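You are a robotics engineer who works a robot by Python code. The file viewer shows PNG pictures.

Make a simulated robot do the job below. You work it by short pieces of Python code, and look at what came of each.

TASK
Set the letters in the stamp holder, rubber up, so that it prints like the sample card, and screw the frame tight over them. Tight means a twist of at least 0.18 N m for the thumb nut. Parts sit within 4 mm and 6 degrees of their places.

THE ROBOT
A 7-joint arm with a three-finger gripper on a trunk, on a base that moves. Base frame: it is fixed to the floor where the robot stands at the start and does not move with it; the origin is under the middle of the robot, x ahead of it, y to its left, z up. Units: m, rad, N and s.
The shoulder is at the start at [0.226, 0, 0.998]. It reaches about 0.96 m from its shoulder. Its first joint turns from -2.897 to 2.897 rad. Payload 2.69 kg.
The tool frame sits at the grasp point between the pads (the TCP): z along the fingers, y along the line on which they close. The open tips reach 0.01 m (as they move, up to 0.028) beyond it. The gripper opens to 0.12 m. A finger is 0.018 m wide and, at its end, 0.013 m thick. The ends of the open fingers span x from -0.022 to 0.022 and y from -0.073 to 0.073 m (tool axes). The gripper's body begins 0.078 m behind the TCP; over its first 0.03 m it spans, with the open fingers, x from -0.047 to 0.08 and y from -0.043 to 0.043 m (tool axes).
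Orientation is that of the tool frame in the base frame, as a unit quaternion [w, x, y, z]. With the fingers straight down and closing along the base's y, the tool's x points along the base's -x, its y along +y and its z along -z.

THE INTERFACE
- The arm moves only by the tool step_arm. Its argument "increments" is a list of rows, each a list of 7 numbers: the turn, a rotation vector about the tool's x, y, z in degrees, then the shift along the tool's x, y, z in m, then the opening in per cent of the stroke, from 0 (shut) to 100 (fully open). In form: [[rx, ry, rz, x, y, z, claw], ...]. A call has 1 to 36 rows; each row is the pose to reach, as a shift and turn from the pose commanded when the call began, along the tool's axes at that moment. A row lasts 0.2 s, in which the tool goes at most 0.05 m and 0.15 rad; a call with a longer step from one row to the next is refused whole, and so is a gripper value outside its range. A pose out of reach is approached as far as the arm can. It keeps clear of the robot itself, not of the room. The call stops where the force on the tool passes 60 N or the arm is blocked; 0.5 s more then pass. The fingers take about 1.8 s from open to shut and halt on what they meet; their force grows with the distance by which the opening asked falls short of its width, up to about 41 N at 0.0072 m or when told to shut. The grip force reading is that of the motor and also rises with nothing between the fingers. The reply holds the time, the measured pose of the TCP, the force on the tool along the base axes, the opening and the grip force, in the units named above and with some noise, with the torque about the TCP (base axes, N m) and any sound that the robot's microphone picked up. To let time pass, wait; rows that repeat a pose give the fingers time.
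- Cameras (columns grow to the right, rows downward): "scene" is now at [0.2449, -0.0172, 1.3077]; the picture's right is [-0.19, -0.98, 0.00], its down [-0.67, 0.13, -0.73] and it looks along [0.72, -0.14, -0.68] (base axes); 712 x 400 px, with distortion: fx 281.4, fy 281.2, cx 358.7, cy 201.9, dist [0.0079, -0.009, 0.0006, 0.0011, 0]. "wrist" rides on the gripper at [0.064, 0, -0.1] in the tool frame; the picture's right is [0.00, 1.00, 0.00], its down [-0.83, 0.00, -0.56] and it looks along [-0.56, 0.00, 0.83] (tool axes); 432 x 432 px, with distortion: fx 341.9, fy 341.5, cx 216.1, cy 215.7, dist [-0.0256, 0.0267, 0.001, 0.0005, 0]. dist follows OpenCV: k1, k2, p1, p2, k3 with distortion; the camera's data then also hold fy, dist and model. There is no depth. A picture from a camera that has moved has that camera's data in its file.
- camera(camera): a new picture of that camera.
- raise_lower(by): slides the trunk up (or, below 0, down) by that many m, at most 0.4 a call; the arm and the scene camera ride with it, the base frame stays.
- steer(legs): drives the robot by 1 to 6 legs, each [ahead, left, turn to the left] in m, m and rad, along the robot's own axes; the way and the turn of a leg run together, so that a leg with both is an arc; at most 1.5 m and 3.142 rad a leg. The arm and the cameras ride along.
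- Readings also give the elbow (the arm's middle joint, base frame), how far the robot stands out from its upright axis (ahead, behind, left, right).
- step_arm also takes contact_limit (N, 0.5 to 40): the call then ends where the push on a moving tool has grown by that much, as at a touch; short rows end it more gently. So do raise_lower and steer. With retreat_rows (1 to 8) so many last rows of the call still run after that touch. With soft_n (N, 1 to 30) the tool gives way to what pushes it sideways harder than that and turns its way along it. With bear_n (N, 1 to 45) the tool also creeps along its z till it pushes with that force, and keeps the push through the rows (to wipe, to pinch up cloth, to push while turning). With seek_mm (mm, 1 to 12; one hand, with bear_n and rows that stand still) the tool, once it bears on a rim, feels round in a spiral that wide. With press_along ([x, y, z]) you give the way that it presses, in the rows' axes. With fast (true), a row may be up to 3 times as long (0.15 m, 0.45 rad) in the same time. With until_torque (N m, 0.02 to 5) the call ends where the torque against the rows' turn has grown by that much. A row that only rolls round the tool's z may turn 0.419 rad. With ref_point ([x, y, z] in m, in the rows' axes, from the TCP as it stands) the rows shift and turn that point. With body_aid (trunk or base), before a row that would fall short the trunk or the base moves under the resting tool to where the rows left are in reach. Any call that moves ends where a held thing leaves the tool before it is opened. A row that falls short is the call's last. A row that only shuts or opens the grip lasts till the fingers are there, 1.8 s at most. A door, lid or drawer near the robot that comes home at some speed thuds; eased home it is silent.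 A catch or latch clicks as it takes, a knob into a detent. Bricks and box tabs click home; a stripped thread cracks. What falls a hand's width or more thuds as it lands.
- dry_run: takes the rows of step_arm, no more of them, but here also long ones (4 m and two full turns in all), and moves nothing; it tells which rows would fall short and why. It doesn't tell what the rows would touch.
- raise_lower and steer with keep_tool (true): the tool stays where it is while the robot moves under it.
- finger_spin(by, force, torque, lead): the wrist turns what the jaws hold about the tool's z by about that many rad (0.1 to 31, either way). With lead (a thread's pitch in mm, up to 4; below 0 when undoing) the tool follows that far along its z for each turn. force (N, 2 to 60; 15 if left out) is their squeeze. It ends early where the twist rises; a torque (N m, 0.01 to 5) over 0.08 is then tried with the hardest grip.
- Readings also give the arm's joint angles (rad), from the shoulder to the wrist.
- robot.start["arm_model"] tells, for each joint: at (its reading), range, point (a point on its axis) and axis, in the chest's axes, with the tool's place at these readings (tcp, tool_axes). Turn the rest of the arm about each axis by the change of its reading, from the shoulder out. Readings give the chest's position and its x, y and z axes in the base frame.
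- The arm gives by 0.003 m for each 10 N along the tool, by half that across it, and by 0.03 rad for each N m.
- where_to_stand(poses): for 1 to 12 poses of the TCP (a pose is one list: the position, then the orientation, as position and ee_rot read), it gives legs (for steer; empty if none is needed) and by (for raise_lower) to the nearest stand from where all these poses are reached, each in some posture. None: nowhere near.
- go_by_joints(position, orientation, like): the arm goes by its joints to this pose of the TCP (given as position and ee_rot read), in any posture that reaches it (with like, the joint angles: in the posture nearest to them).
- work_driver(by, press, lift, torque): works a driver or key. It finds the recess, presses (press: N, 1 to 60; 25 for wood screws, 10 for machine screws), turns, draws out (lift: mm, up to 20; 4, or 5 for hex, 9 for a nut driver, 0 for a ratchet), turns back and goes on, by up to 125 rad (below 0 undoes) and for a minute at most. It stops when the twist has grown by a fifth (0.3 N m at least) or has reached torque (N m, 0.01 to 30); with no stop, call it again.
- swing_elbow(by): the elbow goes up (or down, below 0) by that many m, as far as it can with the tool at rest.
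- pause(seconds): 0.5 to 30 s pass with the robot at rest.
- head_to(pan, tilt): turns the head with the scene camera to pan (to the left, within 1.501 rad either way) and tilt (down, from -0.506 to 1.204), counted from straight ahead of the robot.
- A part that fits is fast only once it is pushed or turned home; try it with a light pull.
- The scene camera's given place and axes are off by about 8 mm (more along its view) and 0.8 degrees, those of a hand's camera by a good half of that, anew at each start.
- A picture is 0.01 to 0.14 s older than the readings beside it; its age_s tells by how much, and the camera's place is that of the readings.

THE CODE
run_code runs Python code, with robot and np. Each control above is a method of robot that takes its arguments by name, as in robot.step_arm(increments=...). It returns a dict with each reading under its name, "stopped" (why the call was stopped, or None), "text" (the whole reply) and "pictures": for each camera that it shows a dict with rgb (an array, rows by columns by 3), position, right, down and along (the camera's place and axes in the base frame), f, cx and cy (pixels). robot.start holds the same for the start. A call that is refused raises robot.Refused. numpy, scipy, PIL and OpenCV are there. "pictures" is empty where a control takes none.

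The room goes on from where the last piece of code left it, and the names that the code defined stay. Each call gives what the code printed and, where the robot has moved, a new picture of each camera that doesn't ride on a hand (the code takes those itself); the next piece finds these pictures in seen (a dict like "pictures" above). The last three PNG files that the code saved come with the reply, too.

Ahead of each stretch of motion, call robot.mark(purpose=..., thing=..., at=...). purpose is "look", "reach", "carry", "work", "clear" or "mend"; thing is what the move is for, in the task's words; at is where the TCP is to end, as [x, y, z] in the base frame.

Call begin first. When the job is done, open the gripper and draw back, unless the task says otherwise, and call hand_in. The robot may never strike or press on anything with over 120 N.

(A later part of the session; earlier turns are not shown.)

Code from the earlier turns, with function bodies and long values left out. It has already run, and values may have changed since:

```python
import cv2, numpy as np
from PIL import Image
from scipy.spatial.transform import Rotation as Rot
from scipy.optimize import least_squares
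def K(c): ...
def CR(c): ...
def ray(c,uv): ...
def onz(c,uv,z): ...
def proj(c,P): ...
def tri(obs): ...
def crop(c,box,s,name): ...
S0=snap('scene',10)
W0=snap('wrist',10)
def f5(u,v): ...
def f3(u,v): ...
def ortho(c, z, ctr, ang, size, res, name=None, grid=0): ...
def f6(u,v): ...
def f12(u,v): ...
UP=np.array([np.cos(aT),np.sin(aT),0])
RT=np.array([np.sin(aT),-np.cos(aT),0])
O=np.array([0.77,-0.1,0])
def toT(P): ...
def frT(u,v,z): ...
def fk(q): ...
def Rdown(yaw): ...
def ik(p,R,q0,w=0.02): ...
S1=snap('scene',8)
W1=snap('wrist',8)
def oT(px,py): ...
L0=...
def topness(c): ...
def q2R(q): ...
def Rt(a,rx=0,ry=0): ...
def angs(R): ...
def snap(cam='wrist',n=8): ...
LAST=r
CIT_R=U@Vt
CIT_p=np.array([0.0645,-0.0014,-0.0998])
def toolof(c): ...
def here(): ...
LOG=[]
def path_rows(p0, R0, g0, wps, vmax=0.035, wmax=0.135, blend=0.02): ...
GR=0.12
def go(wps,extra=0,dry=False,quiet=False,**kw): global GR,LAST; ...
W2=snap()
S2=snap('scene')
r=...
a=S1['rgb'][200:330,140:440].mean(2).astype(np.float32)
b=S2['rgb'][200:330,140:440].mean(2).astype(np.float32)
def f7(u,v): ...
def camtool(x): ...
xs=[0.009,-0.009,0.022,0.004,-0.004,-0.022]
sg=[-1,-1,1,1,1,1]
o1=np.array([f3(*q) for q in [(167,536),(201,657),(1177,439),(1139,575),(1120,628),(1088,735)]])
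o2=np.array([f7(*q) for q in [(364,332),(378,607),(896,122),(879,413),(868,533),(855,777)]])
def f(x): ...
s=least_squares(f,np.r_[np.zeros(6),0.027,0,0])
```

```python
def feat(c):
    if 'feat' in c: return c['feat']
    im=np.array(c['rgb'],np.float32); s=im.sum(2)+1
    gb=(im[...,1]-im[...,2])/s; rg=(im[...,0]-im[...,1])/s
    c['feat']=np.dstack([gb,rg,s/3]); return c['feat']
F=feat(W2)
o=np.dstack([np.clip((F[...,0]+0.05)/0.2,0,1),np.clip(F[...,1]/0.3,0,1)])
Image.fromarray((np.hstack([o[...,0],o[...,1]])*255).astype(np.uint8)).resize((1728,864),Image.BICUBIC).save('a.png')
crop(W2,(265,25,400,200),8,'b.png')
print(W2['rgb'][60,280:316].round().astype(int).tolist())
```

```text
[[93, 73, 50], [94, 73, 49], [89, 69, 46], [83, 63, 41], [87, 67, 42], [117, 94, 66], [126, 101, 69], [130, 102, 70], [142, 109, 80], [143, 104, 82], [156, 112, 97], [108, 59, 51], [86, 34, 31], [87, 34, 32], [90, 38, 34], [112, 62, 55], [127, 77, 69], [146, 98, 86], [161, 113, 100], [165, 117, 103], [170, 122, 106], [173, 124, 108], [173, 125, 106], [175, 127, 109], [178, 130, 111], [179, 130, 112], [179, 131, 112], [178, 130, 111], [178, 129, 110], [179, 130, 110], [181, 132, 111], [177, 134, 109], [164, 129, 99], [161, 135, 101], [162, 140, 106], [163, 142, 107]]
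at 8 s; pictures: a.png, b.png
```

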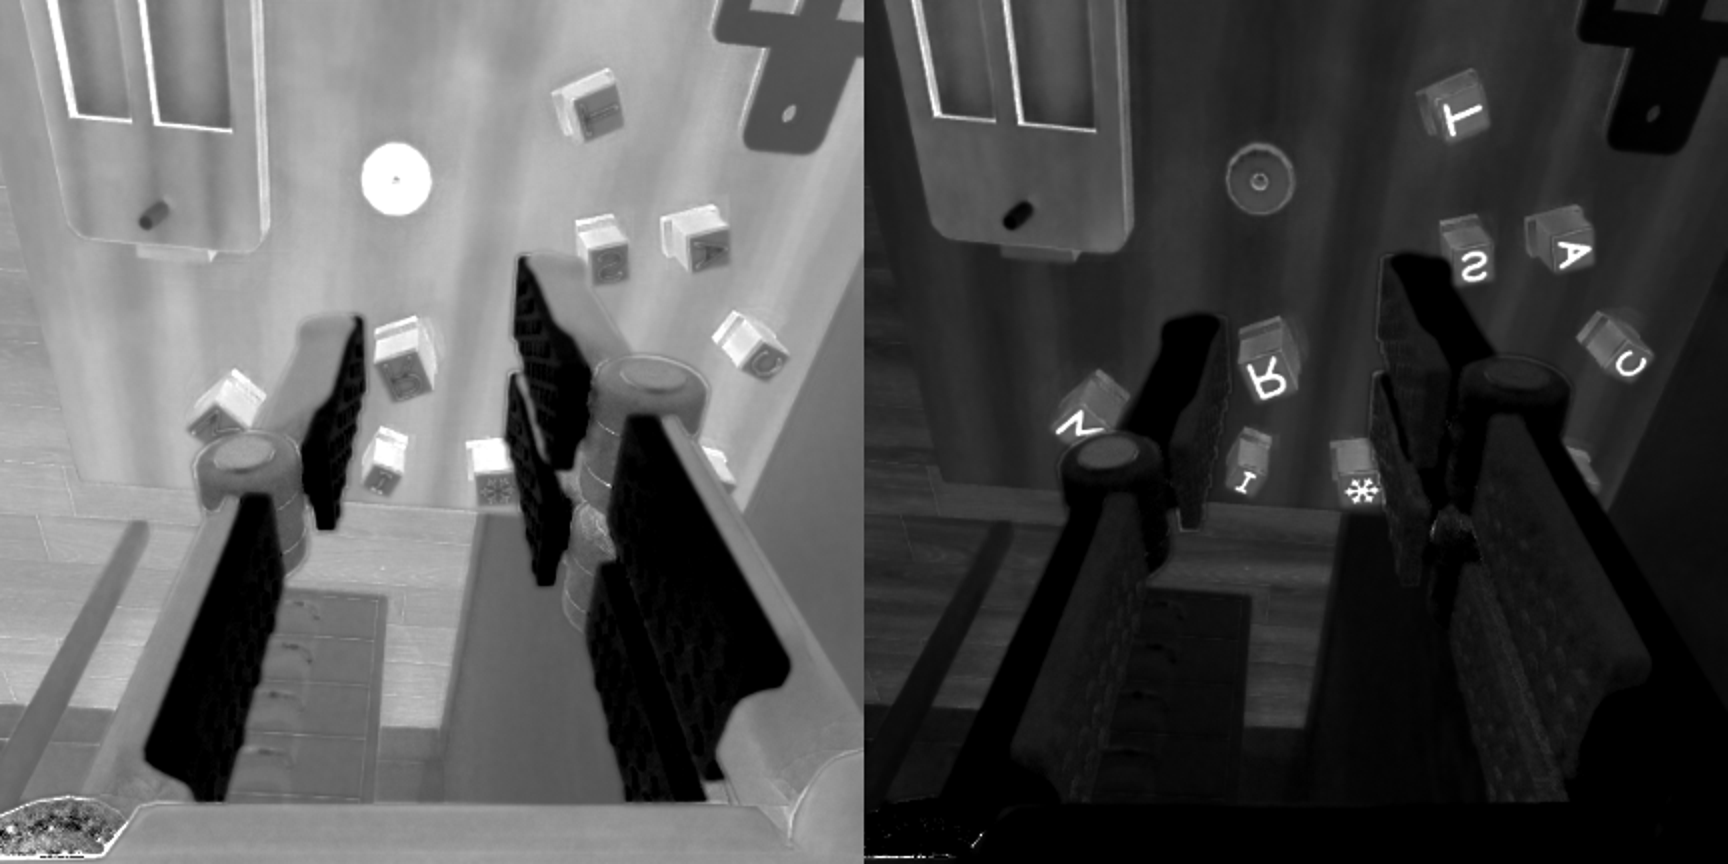

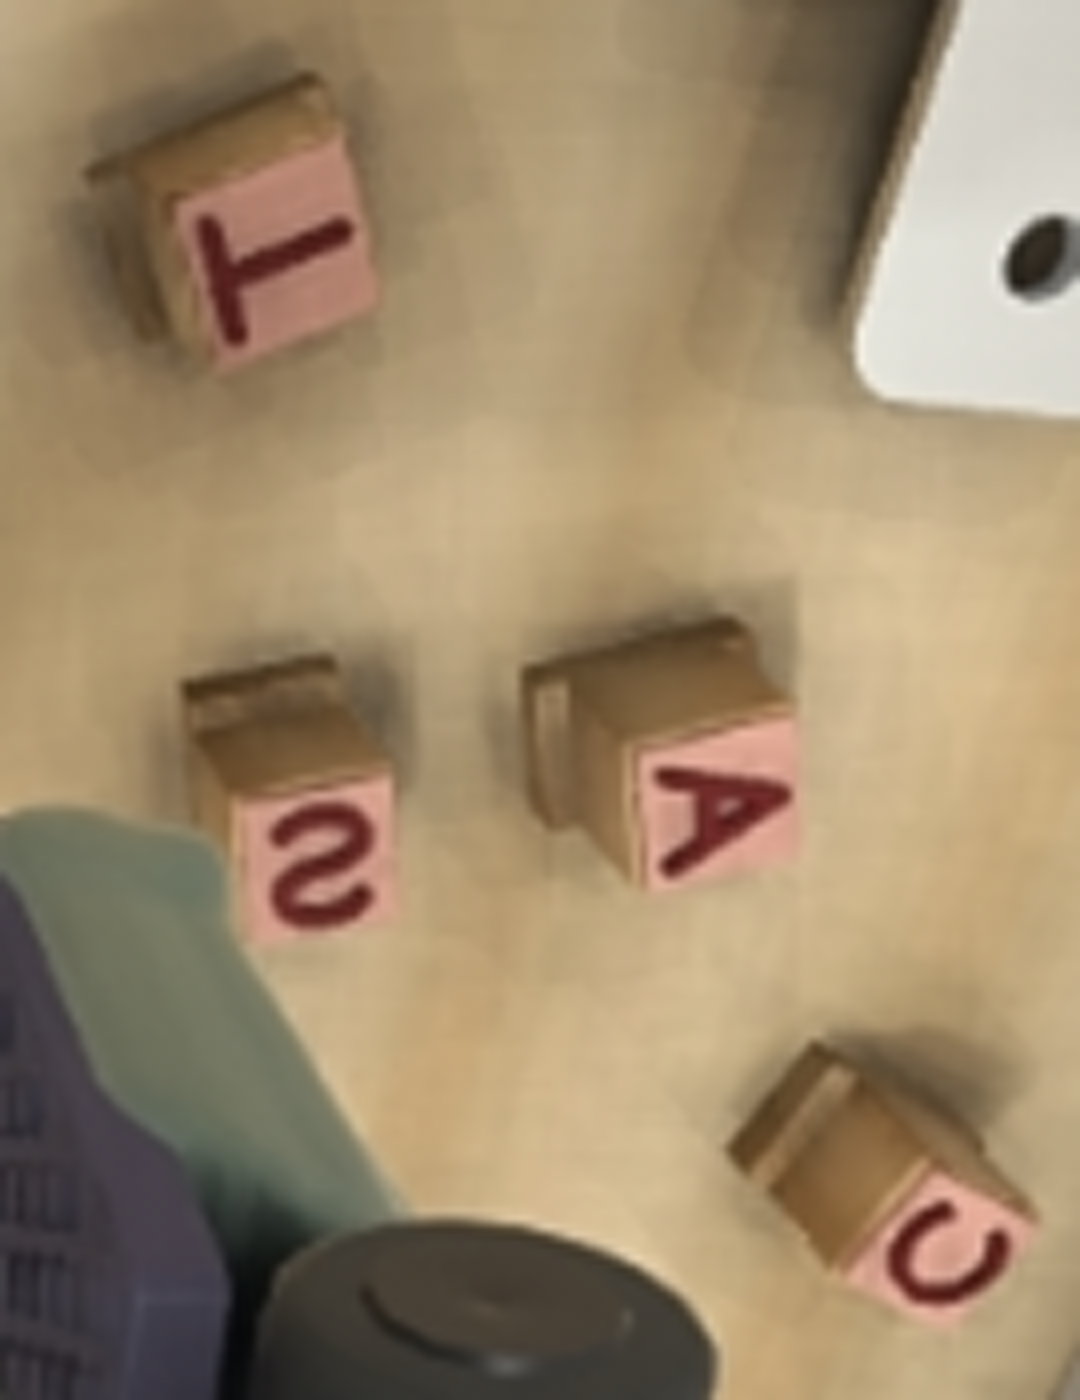

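```python
def pink(c):
    if 'pk' in c: return c['pk'],c['ok']
    im=np.array(c['rgb'],np.float32); s=im.sum(2)+1
    p=(im[...,0]-2*im[...,1]+im[...,2])/s
    c['pk']=np.clip((p+0.02)/0.085,0,1)
    bad=(((im[...,0]-im[...,2])/s)<0.075)|(im[...,0]<im[...,1])
    c['ok']=cv2.dilate(bad.astype(np.uint8),np.ones((3,3),np.uint8))==0
    return c['pk'],c['ok']
def fit_top(c,u,v,a,z,w,h,free=False,its=2):
    pk,ok=pink(c); x=np.array([u*1000,v*1000,a,w*1000,h*1000])
    for it in range(its+1):
        ctr=proj(c,frT(x[0]/1000,x[1]/1000,z)); dist=np.linalg.norm(frT(x[0]/1000,x[1]/1000,z)-c['position']); mpp=dist/c['f']*1000
        rad=int(max(w,h)*1000/mpp*0.9+6)
        xx,yy=np.meshgrid(np.arange(int(ctr[0])-rad,int(ctr[0])+rad+1),np.arange(int(ctr[1])-rad,int(ctr[1])+rad+1))
        H_,W_=pk.shape; m=(xx>=0)&(yy>=0)&(xx<W_)&(yy<H_); xx,yy=xx[m],yy[m]
        if len(xx)<20: return None
        m=ok[yy,xx]; xx,yy=xx[m],yy[m]
        if len(xx)<20: return None
        P=toT(onz(c,np.c_[xx,yy],z))[:,:2]*1000; val=pk[yy,xx]
        def sd(x):
            ca,sa=np.cos(np.radians(x[2])),np.sin(np.radians(x[2])); d=P-x[:2]
            return np.abs(d[:,0]*ca+d[:,1]*sa)-x[3]/2,np.abs(-d[:,0]*sa+d[:,1]*ca)-x[4]/2
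        d1,d2=sd(x); m=np.maximum(d1,d2)<(5 if it==0 else 2.0+mpp); P=P[m];val=val[m]
        if len(P)<20: return None
        sg_=mpp*(1.0 if it==0 else 0.35)
        def f(y):
            xx_=y if (free and it>0) else np.r_[y[:3],x[3:]]
            d1,d2=sd(xx_); return 1/(1+np.exp(np.clip(d1/sg_,-30,30)))/(1+np.exp(np.clip(d2/sg_,-30,30)))-val
        s=least_squares(f,x if (free and it>0) else x[:3],loss='soft_l1',f_scale=0.2)
        x[:len(s.x)]=s.x
    d1,d2=sd(x); vis=(np.maximum(d1,d2)<0).sum()
    cs=proj(c,corners(x[0]/1000,x[1]/1000,x[2],z,x[3]/1000,x[4]/1000)); area=cv2.contourArea(cs.astype(np.float32))
    return dict(u=x[0]/1000,v=x[1]/1000,a=x[2],w=x[3],h=x[4],rms=np.sqrt(np.mean(s.fun**2)),vis=vis/area,px=cs,uv=proj(c,frT(x[0]/1000,x[1]/1000,z)))
def corners(u,v,a,z,w,h):
    ca,sa=np.cos(np.radians(a)),np.sin(np.radians(a))
    return np.array([frT(u+ca*i*w/2-sa*j*h/2,v+sa*i*w/2+ca*j*h/2,z) for i,j in[(-1,-1),(1,-1),(1,1),(-1,1)]])
DIM={1:(0.0187,0.0197),0:(0.0142,0.014)}
LT={n:dict(u=oT(q[0],q[1])[0],v=oT(q[0],q[1])[1],a=q[2],big=q[3]) for n,q in L0.items()}
OBS={}
for cn,c in (('W0',W0),('W1',W1),('W2',W2)):
    for n,l in LT.items():
        uv=proj(c,frT(l['u'],l['v'],0.868))
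        if not(5<uv[0]<427 and 5<uv[1]<400): continue
        f_=fit_top(c,l['u'],l['v'],l['a'],0.868,*DIM[l['big']],free=True,its=3)
        if f_ and f_['vis']>0.93:
            OBS[cn,n]=f_; print(cn,n,'%.1f %.1f a %.1f wh %.1f %.1f rms %.2f vis %.2f'%(f_['u']*1000,f_['v']*1000,f_['a'],f_['w'],f_['h'],f_['rms'],f_['vis']))
```

```text
W0 M 169.6 -88.1 a 45.5 wh 20.0 20.6 rms 0.05 vis 1.00
W0 E -74.5 14.6 a 118.8 wh 20.7 20.6 rms 0.08 vis 0.99
W0 R1 146.9 -10.2 a -96.2 wh 5.3 1.5 rms 0.06 vis 1.13
W0 Y -197.8 -34.8 a 133.8 wh 20.1 20.0 rms 0.08 vis 1.01
W0 s1 79.0 68.6 a 105.0 wh 17.1 15.3 rms 0.11 vis 0.98
W0 t 26.6 52.2 a -154.1 wh 14.5 16.4 rms 0.09 vis 0.99
W0 m -181.0 -123.1 a 8.6 wh 17.2 15.9 rms 0.14 vis 0.98
W0 a 70.0 104.4 a 18.2 wh 14.3 16.5 rms 0.09 vis 1.00
W0 s2 -108.6 -33.8 a 69.5 wh 14.9 15.8 rms 0.10 vis 1.01
W0 xN -18.8 -16.8 a -0.2 wh 18.9 21.8 rms 0.08 vis 1.03
W0 xP -140.4 10.7 a -130.8 wh 14.3 16.2 rms 0.11 vis 0.98
W0 xA -190.0 21.7 a 169.7 wh 20.2 21.6 rms 0.11 vis 1.01
W0 xL -216.9 -103.1 a 182.6 wh 16.0 16.1 rms 0.15 vis 0.95
W1 M 169.6 -87.0 a 45.4 wh 19.9 20.3 rms 0.05 vis 1.00
W1 E -74.7 15.2 a 118.3 wh 20.1 21.1 rms 0.08 vis 1.00
W1 R1 135.4 -6.0 a -64.9 wh 19.0 21.5 rms 0.07 vis 0.99
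W1 R2 133.7 73.9 a 146.4 wh 18.7 22.1 rms 0.08 vis 1.00
W1 F1 185.6 141.5 a -13.5 wh 18.7 23.2 rms 0.10 vis 1.00
W1 c 114.3 143.4 a -21.0 wh 13.8 17.2 rms 0.09 vis 1.01
W1 h 189.7 92.3 a 71.7 wh 16.3 14.5 rms 0.09 vis 0.99
W1 s1 78.7 69.2 a 103.2 wh 15.9 15.3 rms 0.11 vis 0.98
W1 t 26.4 52.8 a -153.3 wh 14.7 15.2 rms 0.10 vis 1.01
W1 m -180.2 -122.3 a 7.7 wh 15.6 14.9 rms 0.06 vis 1.00
W1 a 69.7 105.2 a 22.7 wh 14.8 15.5 rms 0.10 vis 0.98
W1 s2 -108.5 -33.2 a 68.4 wh 14.8 15.5 rms 0.07 vis 1.01
W1 xN -18.8 -15.7 a -0.7 wh 18.9 21.0 rms 0.07 vis 1.00
W1 xP -140.4 11.2 a -131.6 wh 14.6 16.0 rms 0.08 vis 1.00
W2 M 172.8 -86.0 a 43.7 wh 16.7 21.9 rms 0.18 vis 1.00
W2 R1 139.4 -3.4 a -65.6 wh 19.4 21.5 rms 0.07 vis 1.00
W2 c 118.3 146.5 a -22.8 wh 14.7 15.9 rms 0.07 vis 1.00
W2 i 195.9 -10.3 a 67.8 wh 14.4 16.1 rms 0.09 vis 1.00
W2 s1 82.9 71.9 a 106.5 wh 14.4 15.4 rms 0.06 vis 1.00
W2 t 30.5 55.9 a -152.7 wh 15.0 15.1 rms 0.06 vis 1.00
W2 a 73.8 108.4 a 20.7 wh 15.0 15.0 rms 0.05 vis 1.01
at 8 s; pictures: none, as the robot has not moved
```

```python
MNT=s.x[:6].copy() if len(s.x)==9 else None
print(MNT)
TIP=0.028
def rd(r=None):
    r=r or LAST; return np.array(r['position']),q2R(r['ee_rot'])
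# commanded pose, tracked
CMD=[rd()[0],here()[1]]
CMD=[np.array([0.7364,-0.1507,1.02]),Rt(5)]
VIEWS={}
def go(wps,extra=0,dry=False,quiet=False,**kw):
    global GR,LAST,CMD
    p0,R0=CMD
    pk={k:kw.pop(k) for k in('vmax','wmax') if k in kw}
    rows=path_rows(p0,R0,GR,wps,**pk); rows+= [rows[-1]]*extra
    if dry: print(len(rows),robot.dry_run(increments=rows)['text']); return
    r=robot.step_arm(increments=rows,**kw); LAST=r; GR=wps[-1][2]
    pr,Rr=rd(r); p,R=here(); LOG.append((r['position'],r['ee_rot'],p,R,r['joint angles'],wps[-1][0],wps[-1][1]))
    CMD=[np.array(wps[-1][0]),wps[-1][1]] if not r['stopped'] else [pr,wps[-1][1]]
    if not quiet: print('t',r['t'],'stop',r['stopped'],'tip',(toT(pr+TIP*R[:,2])*1000).round(1),'ang',angs(R).round(2),'rd-cmd',((toT(pr)-toT(wps[-1][0]))*1000).round(1),'cam-cmd',((toT(p)-toT(wps[-1][0]))*1000).round(1),'F',r['force'],'w',r['gripper_width'],r['gripper_force'],'q',r['joint angles'],[l for l in r['text'].split('\n') if 'sound' in l or 'heard' in l])
    return r
def at(u,v,z,R): return frT(u,v,z)-TIP*R[:,2]
def look(name,n=6):
    c=snap('wrist',n); c['rd']=rd(); c['cmd']=(CMD[0].copy(),CMD[1].copy()); c['w']=LAST['gripper_width']; VIEWS[name]=c; return c
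W0['rd']=rd(robot.start); W1['rd']=(np.array([0.666,-0.0337,1.107]),q2R([0,0.297,0.955,0])); W2['rd']=rd(r)
VIEWS.update(W0=W0,W1=W1,W2=W2)
print('table edge',toT(onz(W2,[f3(1290,385),f3(1115,765),f3(1296,425),f3(1145,765)],0.838)))
R=Rt(-22.8,0,20)
wp=[(at(0.116,0.132,0.898,R),R,0.027)]
go(wp,dry=True)
r=go(wp,extra=1)
c=look('c_pre');S3=snap('scene')
crop(c,(0,0,432,432),3,'a.png'); crop(S3,(240,40,460,260),5,'b.png')
```

```text
[ 0.0025  0.0001 -0.0016  0.0005  0.0019  0.0007]
table edge [[0.0795 0.1867 0.838 ]
 [0.2217 0.1853 0.838 ]
 [0.0909 0.1937 0.838 ]
 [0.2207 0.1962 0.838 ]]
6 every row is in reach
t 9.9 stop None tip [116.5 132.6 897.4] ang [-22.74   0.02  19.75] rd-cmd [ 0.4  0.7 -0.5] cam-cmd [ 2.6  0.4 -0. ] F [0.2, 0.0, -0.1] w 0.0282 0.0 q [1.007, 1.768, -1.421, 1.353, -1.161, 1.517, -0.798] []
at 10 s; pictures: scene, a.png, b.png
```

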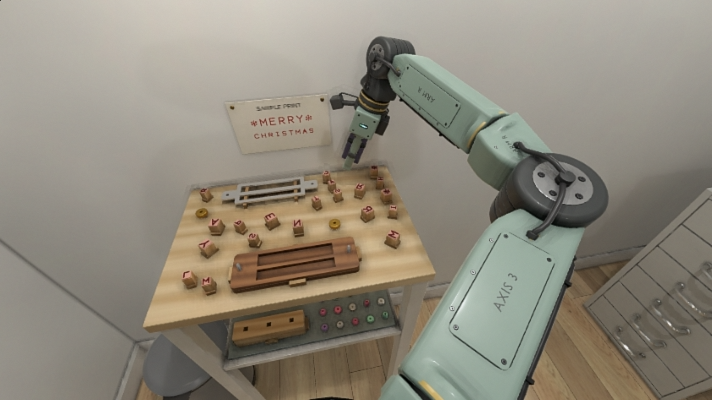

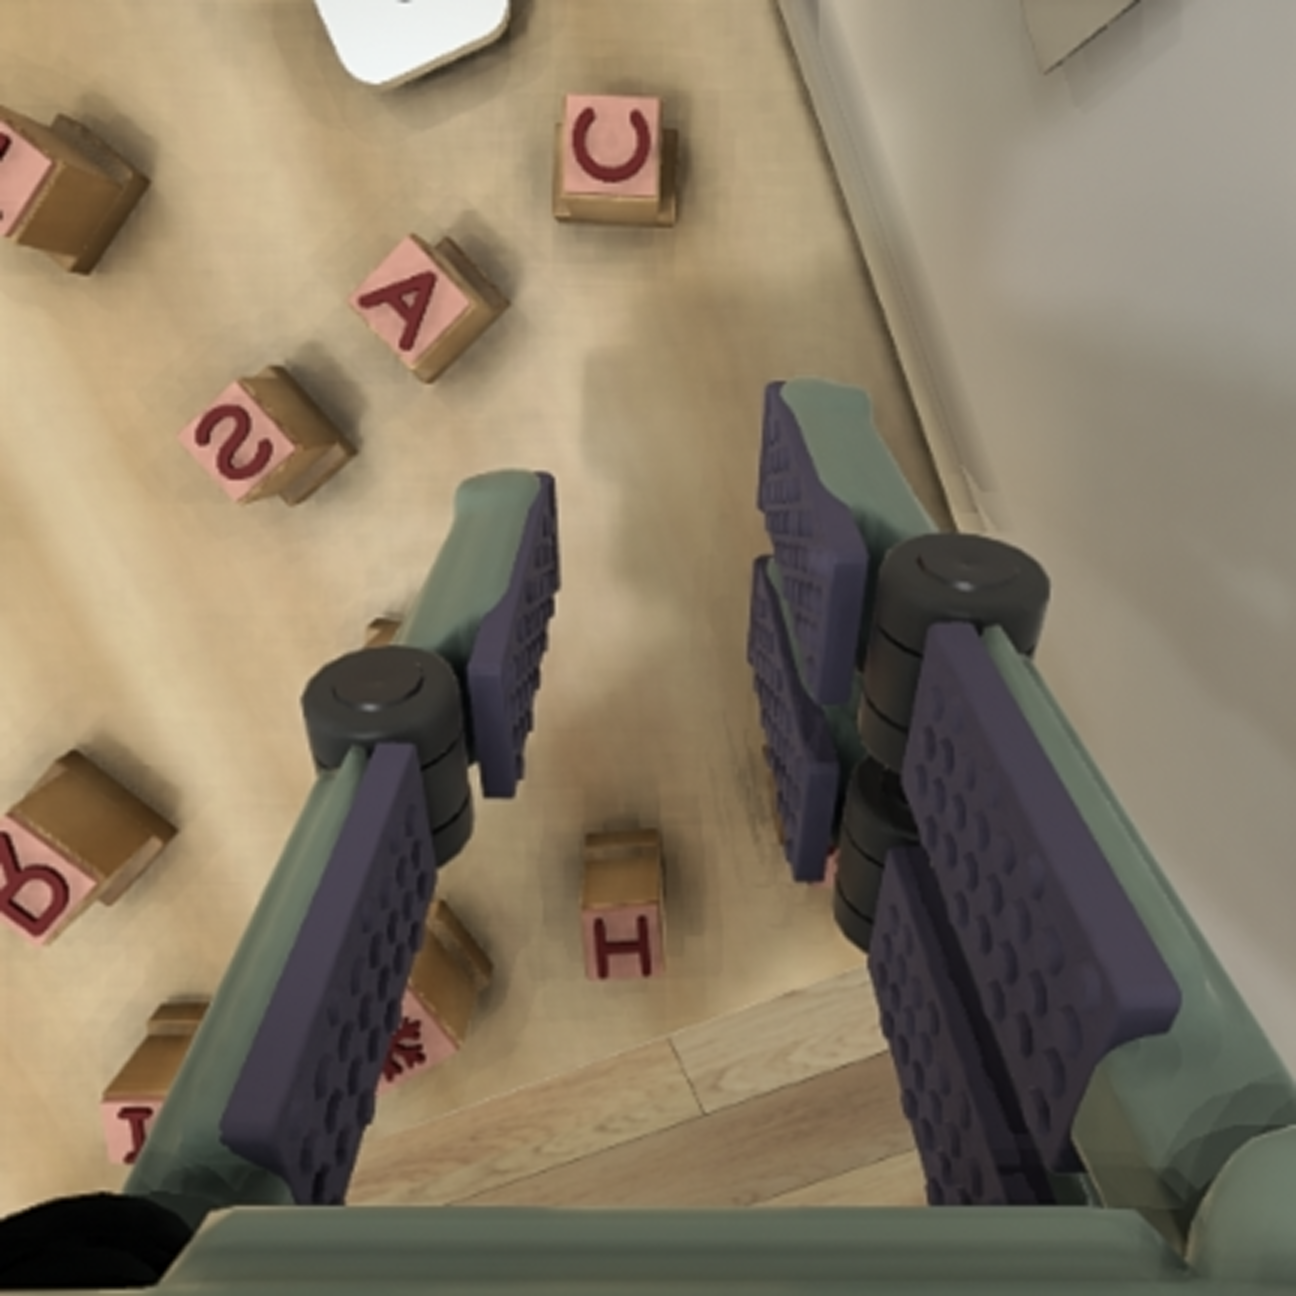

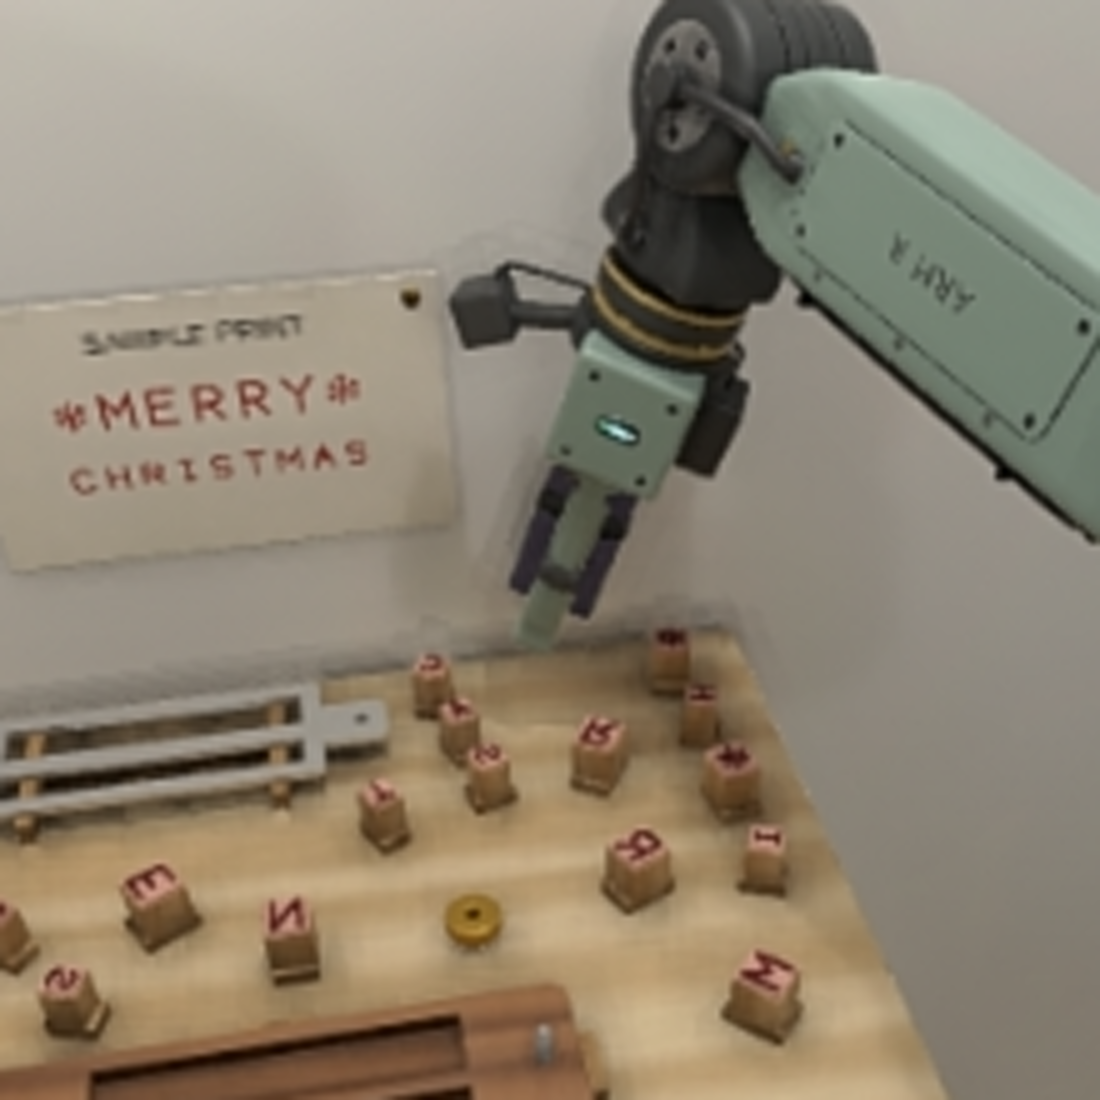

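```python
print(r['text'])
print(toT(c['position']),c['along'],c['age_s'])
for n in ('c','a','s1','h','R1','i','t'):
    l=LT[n]; print(n,l['u'],l['v'],proj(c,frT(l['u'],l['v'],0.868))*3)
print(toT(onz(c,[f3(612,145),f3(410,305),f3(236,443),f3(623,945)],0.868)))
c2=snap('wrist',1); crop(c2,(0,0,432,432),2,'a.png')
```

```text
t: 9.9
position: [0.8075, -0.2758, 0.9238]
ee_rot: [-0.048, 0.943, 0.283, 0.166]
force: [0.2, 0.0, -0.1]
wrist_torque: [-0.01, 0.0, -0.03]
gripper_width: 0.0282
gripper_force: 0.0
joint angles: [1.007, 1.768, -1.421, 1.353, -1.161, 1.517, -0.798]
elbow: [0.4046, -0.2053, 1.0742]
joints allow a turn about the tool's z of: [4.014, -2.269]
trunk travel left (down, up): [-0.575, 0.038]
robot x, y, heading: [0.196, 0.278, -0.602]
stands out: [0.852, 0.306, 0.306, 0.345]
chest position: [0.3019, 0.2066, 0.9992]
chest axes: [[0.8223, -0.569, 0.0], [0.569, 0.8223, 0.0001], [0.0, -0.0001, 1.0]]
head pan, tilt: [-0.192, 0.75]
[0.1021 0.1379 1.04  ] [-0.2014 -0.1361 -0.97  ] 0.056
c 0.11447500000000001 0.145365 [717.3175 444.4812]
a 0.07091499999999999 0.106425 [389.4304 283.9424]
s1 0.079165 0.07012499999999999 [213.0564 422.2297]
h 0.19037500000000002 0.093555 [608.748  935.7059]
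R1 0.13592500000000002 -0.007095 [ -9.4538 878.0142]
i 0.194005 -0.011385 [ 126.9785 1134.2068]
t 0.027355 0.053625 [-40.9443 148.6782]
[[0.0655 0.1471 0.868 ]
 [0.0749 0.108  0.868 ]
 [0.0834 0.072  0.868 ]
 [0.1929 0.0952 0.868 ]]
at 10 s; pictures: a.png
```

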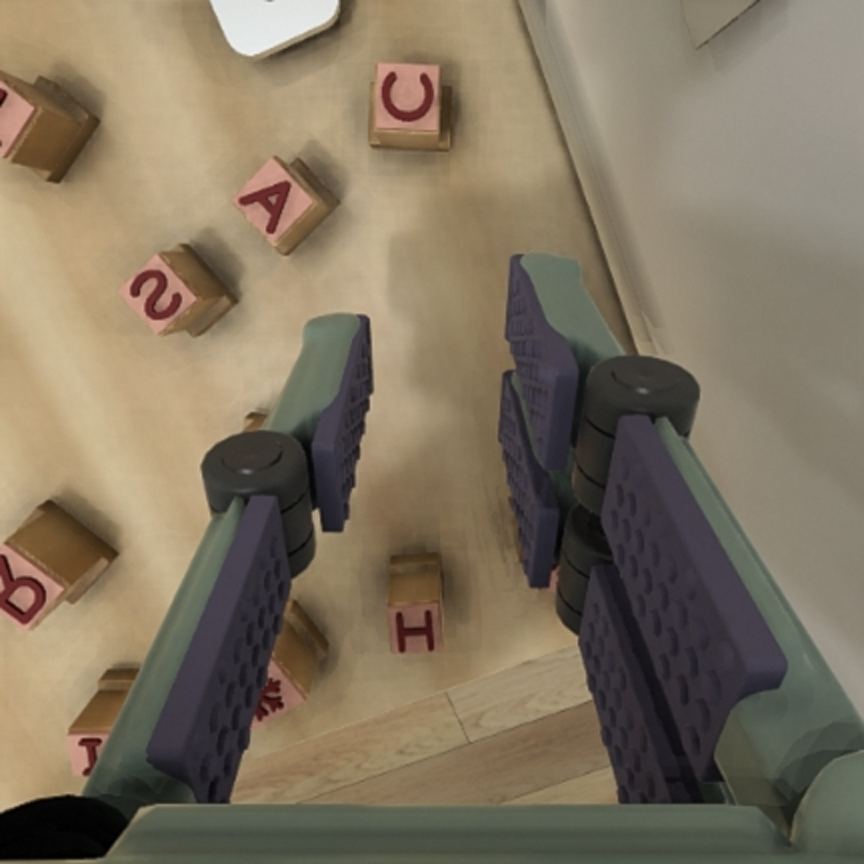

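```python
def mk(c,p,R,m=None):
    m=MNT if m is None else m
    Rc=R@Rot.from_rotvec(m[3:6]).as_matrix()@CIT_R
    d=dict(c); d['position']=p+R@(CIT_p+m[:3]); d['right'],d['down'],d['along']=Rc[:,0],Rc[:,1],Rc[:,2]; return d
def glyph(c,u,v,a,z,big,res=0.0002):
    # centroid of the dark glyph, in pixels; None if partly hidden
    w,h=DIM[big]; im=np.array(c['rgb'],np.float32); s=im.sum(2)+1
    g=np.clip(((im[...,0]-im[...,1])/s-0.16)/0.14,0,1).astype(np.float32); pk,ok=pink(c)
    n=int(w/res); X,Y=np.meshgrid((np.arange(n)-(n-1)/2)*res,(np.arange(n)-(n-1)/2)*res)
    ca,sa=np.cos(np.radians(a)),np.sin(np.radians(a))
    P=O+(u+ca*X-sa*Y).reshape(-1,1)*RT+(v+sa*X+ca*Y).reshape(-1,1)*UP+[0,0,z]
    q=proj(c,P).astype(np.float32).reshape(n,n,2)
    if q.min()<1 or q.max()>430: return None
    okk=cv2.remap(ok.astype(np.float32),q[...,0],q[...,1],cv2.INTER_LINEAR)
    if okk.mean()<0.97: return None
    G=cv2.remap(g,q[...,0],q[...,1],cv2.INTER_LINEAR).ravel()
    if G.mean()<0.04: return None
    Pc=(P*G[:,None]).sum(0)/G.sum()
    return proj(c,Pc),np.array([(X.ravel()*G).sum(),(Y.ravel()*G).sum()])/G.sum()
LT['c0']=dict(LT['c']); LT['c'].update(u=0.063,v=0.146,a=-22.8)
GO={}; TOPS={}
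def observe(cn,names=None,z=0.868,verbose=True):
    c=VIEWS[cn]; pink(c); cc=mk(c,*c.get('pose',c['rd']))
    for n in names or LT:
        l=LT[n]
        if l.get('gone'): continue
        uv=proj(cc,frT(l['u'],l['v'],z))
        if not(8<uv[0]<424 and 8<uv[1]<395) or (frT(l['u'],l['v'],z)-cc['position'])@cc['along']<0.05: continue
        f_=fit_top(cc,l['u'],l['v'],l['a'],z,*{1:(0.019,0.0205),0:(0.0147,0.015)}[l['big']],its=3)
        if f_ and f_['vis']>0.9 and f_['rms']<0.22 and np.hypot(f_['u']-l['u'],f_['v']-l['v'])<0.008:
            g=glyph(cc,f_['u'],f_['v'],f_['a'],z,l['big'])
            if g is None: continue
            GO[cn,n]=g[0]; TOPS[cn,n]=f_
            if verbose: print(cn,n,'%.1f %.1f a %.1f rms %.2f'%(f_['u']*1000,f_['v']*1000,f_['a'],f_['rms']),(g[1]*1000).round(2))
for (cn,n),f_ in OBS.items():
    if cn=='W1' and n!='c': LT[n].update(u=f_['u'],v=f_['v'],a=f_['a'])
LT['i'].update(u=0.1935,v=-0.0135,a=67.8);LT['F2'].update(u=0.194,v=0.043,a=10);LT['Y'].update(u=-0.1978,v=-0.0348,a=133.8)
for cn in ('W0','W1','W2'): observe(cn,[n for n in LT if n!='c'])
observe('c_pre',[n for n in LT if n!='c0']); LT['c0']['gone']=1
```

```text
W0 M 172.1 -89.4 a 45.1 rms 0.10 [0.81 1.23]
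W0 E -73.6 13.9 a 119.3 rms 0.13 [3.75 0.25]
W0 Y -197.3 -36.1 a 132.8 rms 0.11 [1.56 1.6 ]
W0 r -231.7 135.1 a 149.7 rms 0.16 [ 1.65 -0.03]
W0 s1 80.9 68.0 a 105.4 rms 0.18 [ 0.84 -0.54]
W0 t 28.4 51.2 a -153.3 rms 0.12 [-0.54  0.81]
W0 m -180.2 -124.7 a 8.3 rms 0.22 [-0.54  1.59]
W0 a 71.9 103.9 a 21.0 rms 0.12 [1.32 1.37]
W0 s2 -107.8 -34.9 a 69.5 rms 0.12 [0.54 0.35]
W0 xN -17.5 -17.9 a -0.4 rms 0.11 [-0.43  1.06]
W0 xP -139.4 9.5 a -131.9 rms 0.13 [ 0.01 -0.51]
W0 xA -189.4 20.8 a 170.6 rms 0.14 [ 1.19 -1.32]
W0 xL -216.9 -104.4 a 181.8 rms 0.18 [ 4.14 -2.12]
W1 M 170.7 -88.3 a 45.4 rms 0.08 [0.87 0.78]
W1 E -74.6 14.2 a 118.3 rms 0.12 [3.22 0.05]
W1 R1 136.3 -7.1 a -65.1 rms 0.10 [-0.06  1.54]
W1 R2 134.4 72.9 a 146.4 rms 0.12 [ 0.55 -0.35]
W1 F1 186.4 140.3 a -12.6 rms 0.15 [0.67 2.  ]
W1 h 190.8 91.5 a 72.5 rms 0.13 [ 0.81 -0.4 ]
W1 s1 79.4 68.3 a 101.4 rms 0.14 [ 0.69 -0.44]
W1 t 26.8 51.8 a -153.4 rms 0.10 [-0.48  1.48]
W1 m -180.7 -123.8 a 7.6 rms 0.10 [-0.8   1.08]
W1 a 70.3 104.3 a 22.3 rms 0.11 [1.09 0.79]
W1 s2 -108.6 -34.4 a 68.4 rms 0.08 [0.65 0.75]
W1 xN -18.5 -17.0 a -0.9 rms 0.08 [0.28 0.7 ]
W1 xP -140.6 10.1 a -131.6 rms 0.11 [-0.12  0.08]
W1 c0 115.0 142.7 a -21.9 rms 0.16 [ 0.64 -0.71]
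W2 R1 135.8 -6.3 a -65.4 rms 0.10 [1.03 1.57]
W2 i 191.8 -13.1 a 67.6 rms 0.12 [ 0.39 -0.55]
W2 s1 79.7 68.8 a 106.3 rms 0.07 [ 0.24 -0.83]
W2 t 27.3 52.9 a -152.7 rms 0.06 [-0.44  1.94]
W2 a 70.6 105.3 a 20.5 rms 0.06 [ 0.87 -0.02]
W2 c0 114.9 143.2 a -22.4 rms 0.10 [1.12 1.1 ]
c_pre c 60.9 148.6 a -25.4 rms 0.07 [ 0.58 -0.19]
c_pre h 188.7 96.2 a 71.1 rms 0.08 [-0.22 -1.03]
c_pre s1 78.8 73.1 a 106.9 rms 0.06 [-0.67  0.4 ]
c_pre a 69.7 109.4 a 20.2 rms 0.07 [-0.31 -0.79]
at 10 s; pictures: none, as the robot has not moved
```

```python
crop(c,(50,15,240,180),8,'a.png'); crop(c,(0,235,240,400),6,'b.png')
```

```text
at 10 s; pictures: a.png, b.png
```

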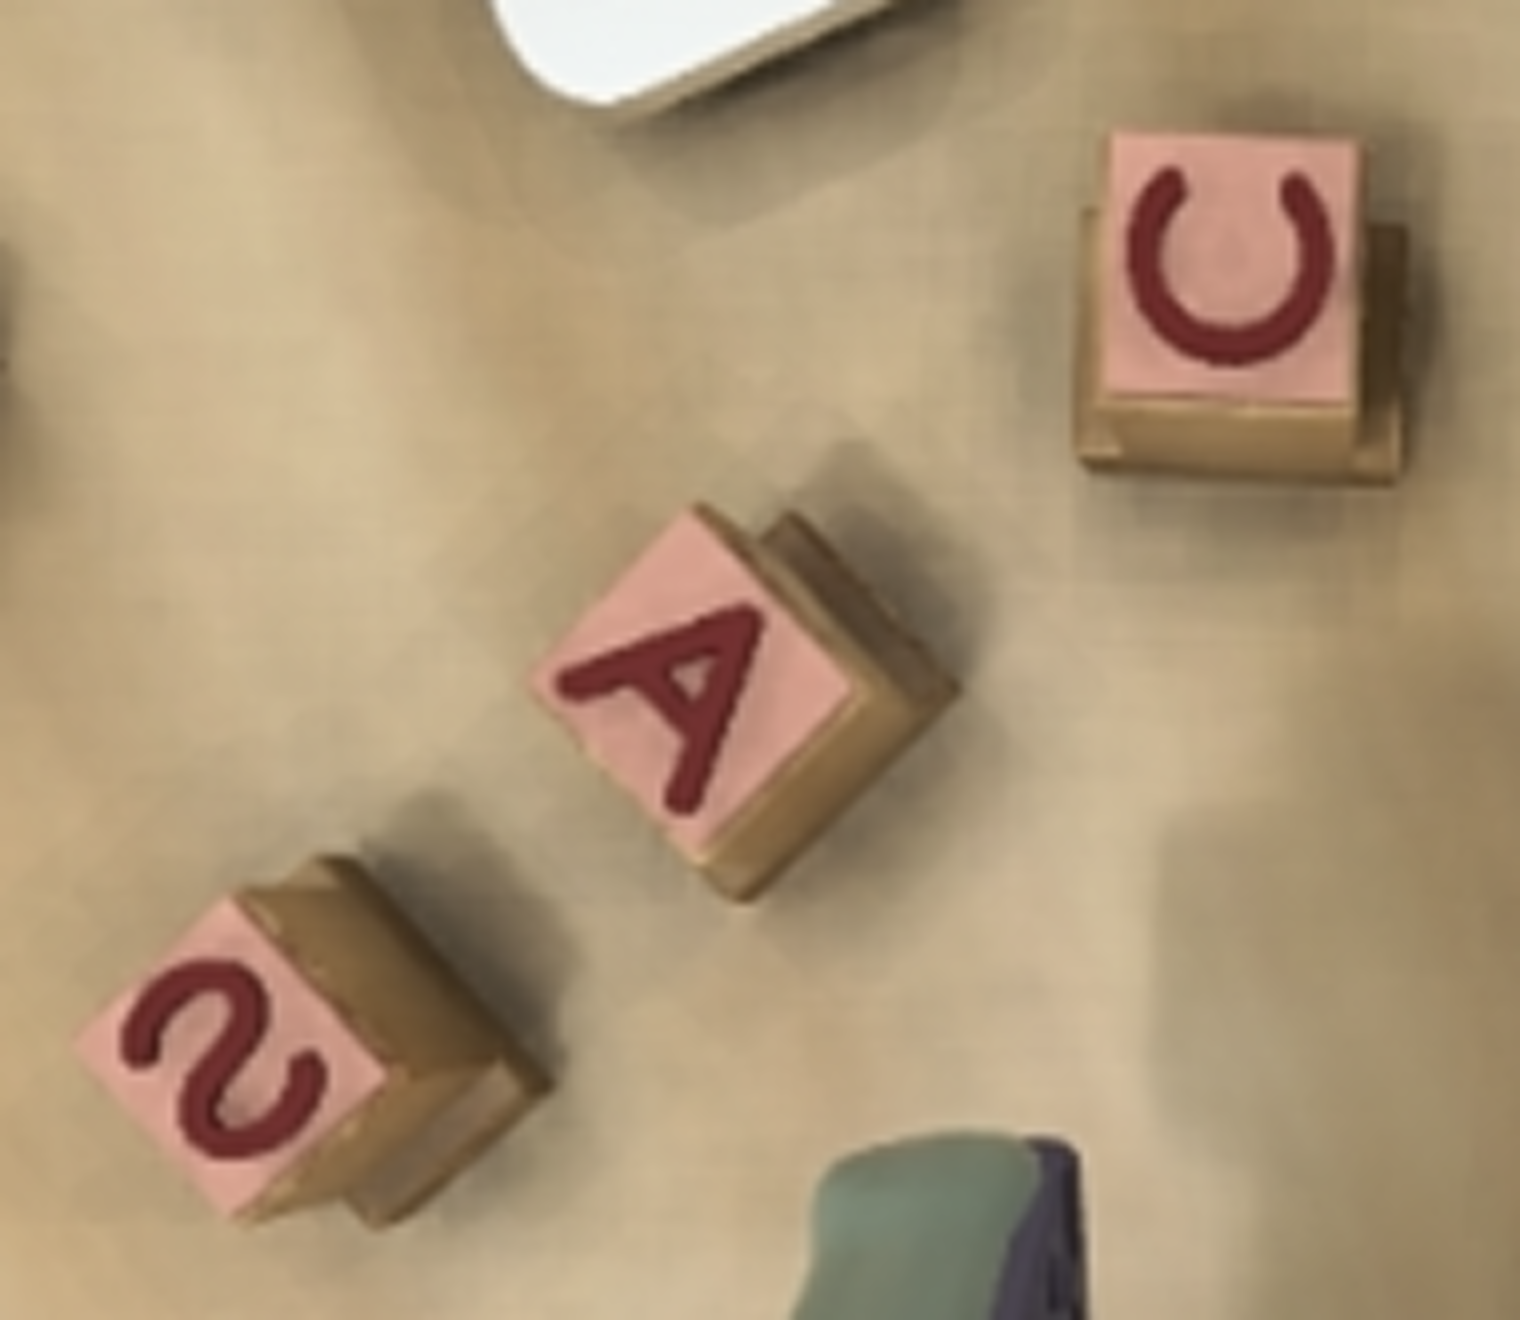

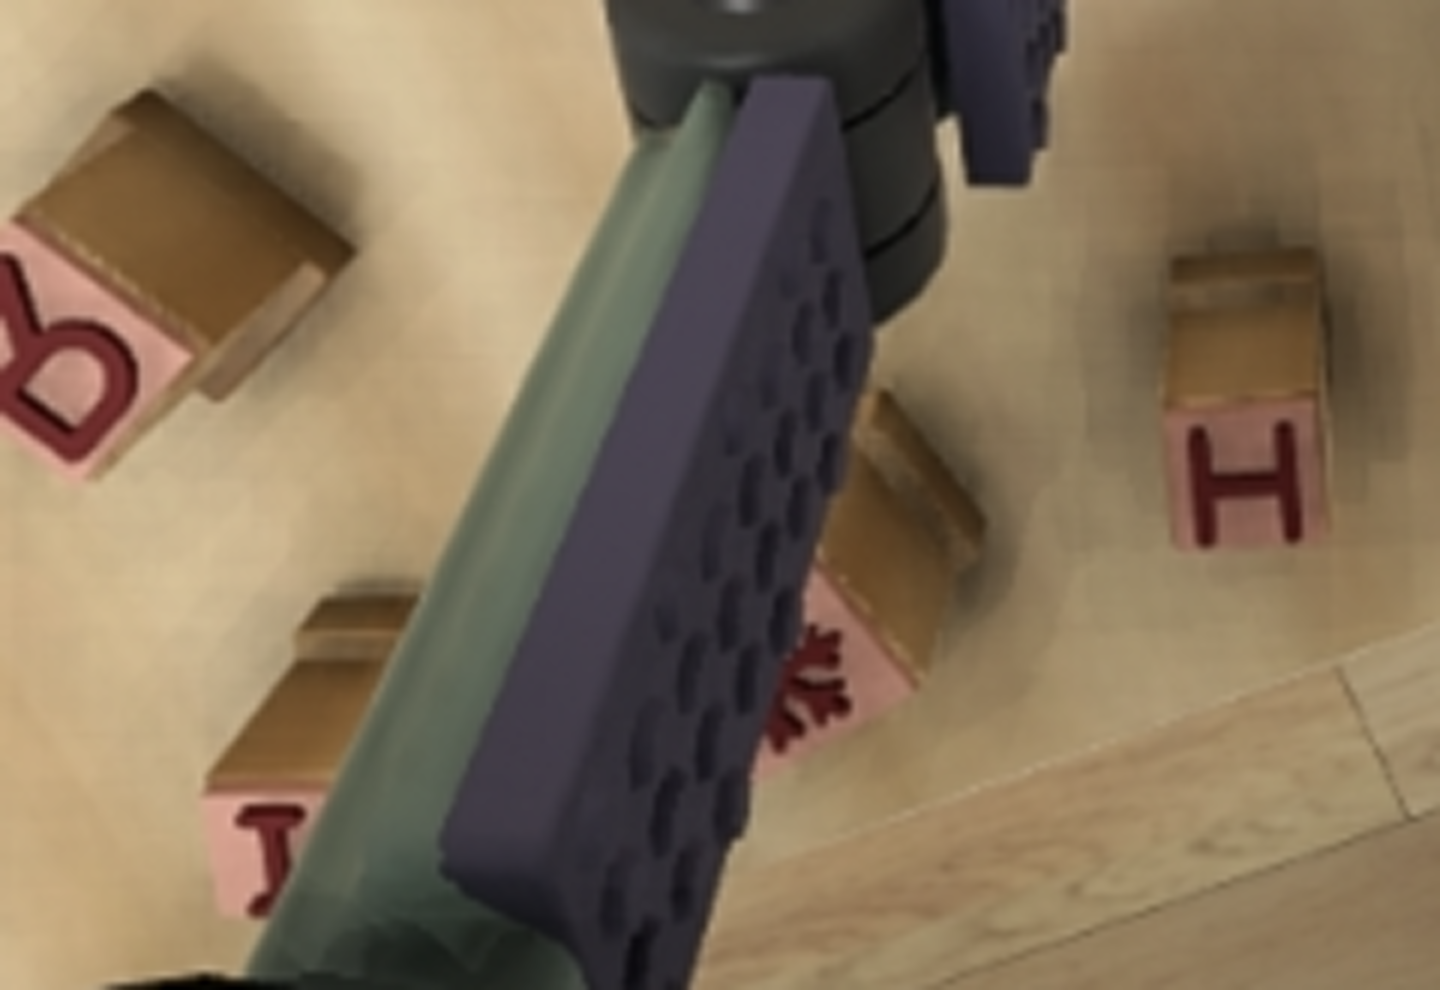

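```python
PT={}  # (view,name)->pixel
for (cn,n),f_ in TOPS.items(): PT[cn,n]=f_['uv']
EX={'W0':{'nut1':(283,626),'hole1':(238,868),'hole2':(593,1016)},'W1':{'nut1':(506,511),'hole1':(613,791),'hole2':(1060,788)},'W2':{'nut1':(593,271),'hole1':(1186,171)}}
def BA(views,prior='rd',sp=0.003,sr=0.005,verbose=True):
    names=sorted({n for (cn,n) in PT if cn in views})
    names=[n for n in names if sum((cn,n) in PT for cn in views)>1]
    base=[VIEWS[v]['rd'] if prior=='rd' else toolof(VIEWS[v]) for v in views]
    base=[(b[0],toolof(VIEWS[v])[1]) for b,v in zip(base,views)]
    x0=np.r_[MNT,0.028,0.868,np.zeros(6*len(views)),np.ravel([[LT[n]['u'],LT[n]['v']] for n in names])]
    def un(x):
        ps=[(b[0]+x[8+6*i:11+6*i]@np.array([RT,UP,[0,0,1]]),Rot.from_rotvec(x[11+6*i:14+6*i]).as_matrix()@b[1]) for i,b in enumerate(base)]
        return ps,x[8+6*len(views):].reshape(-1,2)
    def f(x):
        ps,Lm=un(x); out=[]
        for v,(p,R) in zip(views,ps):
            cc=mk(VIEWS[v],p,R,x[:6]); idx=[i for i,n in enumerate(names) if (v,n) in PT]
            out.append(((proj(cc,[frT(*Lm[i],x[7]) for i in idx])-np.array([PT[v,names[i]] for i in idx]))/0.2).ravel())
        cc=camtool(x[:6])
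        out.append(((proj(cc,[(a,s*0.06,0.010) for a,s in zip(xs,sg)])-o1)/0.5).ravel())
        out.append(((proj(cc,[(a,s*0.0152,x[6]) for a,s in zip(xs,sg)])-o2)/0.5).ravel())
        D=x[8:8+6*len(views)].reshape(-1,6)
        out+= [(D[:,:3]/sp).ravel(),(D[:,3:]/sr).ravel(),x[3:6]/0.007,x[:3]/0.004]
        return np.concatenate(out)
    s=least_squares(f,x0,x_scale=0.001); x=s.x
    if verbose:
        print(prior,'cost',s.cost,'mnt',x[:6]*1000,'tip',x[6],'z',x[7])
        for v,d in zip(views,x[8:8+6*len(views)].reshape(-1,6)): print('  ',v,(d*1000).round(1))
    ps,Lm=un(x); return x,dict(zip(views,ps)),dict(zip(names,Lm))
for pr in ('rd','cam'):
    for sp in (0.003,0.0006): res=BA(['W0','W1','W2','c_pre'],pr,sp,0.003)
```

```text
rd cost 10.243168885247023 mnt [ 2.7661 -0.2021 -1.3674 -1.588  -1.1613 -0.2868] tip 0.02815255356865883 z 0.8649461804313541
   W0 [ 0.1  0.2 -1.  -0.4 -0.2  0.7]
   W1 [ 0.4 -0.5  0.2  0.8 -0.8 -0.3]
   W2 [-1.7  1.   0.6 -0.1  0.2  0.1]
   c_pre [ 1.1 -0.6  0.3 -0.6  0.2 -0.4]
rd cost 15.646566631045955 mnt [ 2.4329 -0.443  -1.5769 -2.7083  1.7523 -1.4857] tip 0.02823651465626443 z 0.8643419042163503
   W0 [-0.   0.2 -0.4 -0.6 -0.4  0.7]
   W1 [ 0.1 -0.2  0.3 -0.6 -0.3 -0.2]
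   W2 [-0.9  0.6  0.1  1.5 -2.4  2. ]
   c_pre [ 0.8 -0.5 -0.1 -1.1  1.4  0.5]
cam cost 10.189805632172376 mnt [ 2.8158 -0.1249 -1.3408 -1.1608 -1.5855 -0.0049] tip 0.028139118774882736 z 0.8649348892508929
   W0 [ 0.4  0.   0.2 -0.5 -0.2  0.7]
   W1 [ 1.1  0.7  0.6  0.7 -1.  -0.4]
   W2 [-1.1 -1.3 -1.  -0.   0.2 -0.1]
   c_pre [-0.3  0.5  0.1 -0.6  0.1 -0.4]
cam cost 14.615617420960273 mnt [ 2.7858  0.2132 -1.3897  0.8567 -1.1838  1.0648] tip 0.02815752237680076 z 0.8650501548484284
   W0 [-0.1 -0.1 -0.  -0.2 -0.2  0.4]
   W1 [ 0.5  0.5  0.2 -0.7 -1.9 -0.7]
   W2 [-0.6 -0.8 -0.4  2.7  0.6 -0.2]
   c_pre [ 0.1  0.4  0.2 -1.3 -0.  -0.5]
at 10 s; pictures: none, as the robot has not moved
```

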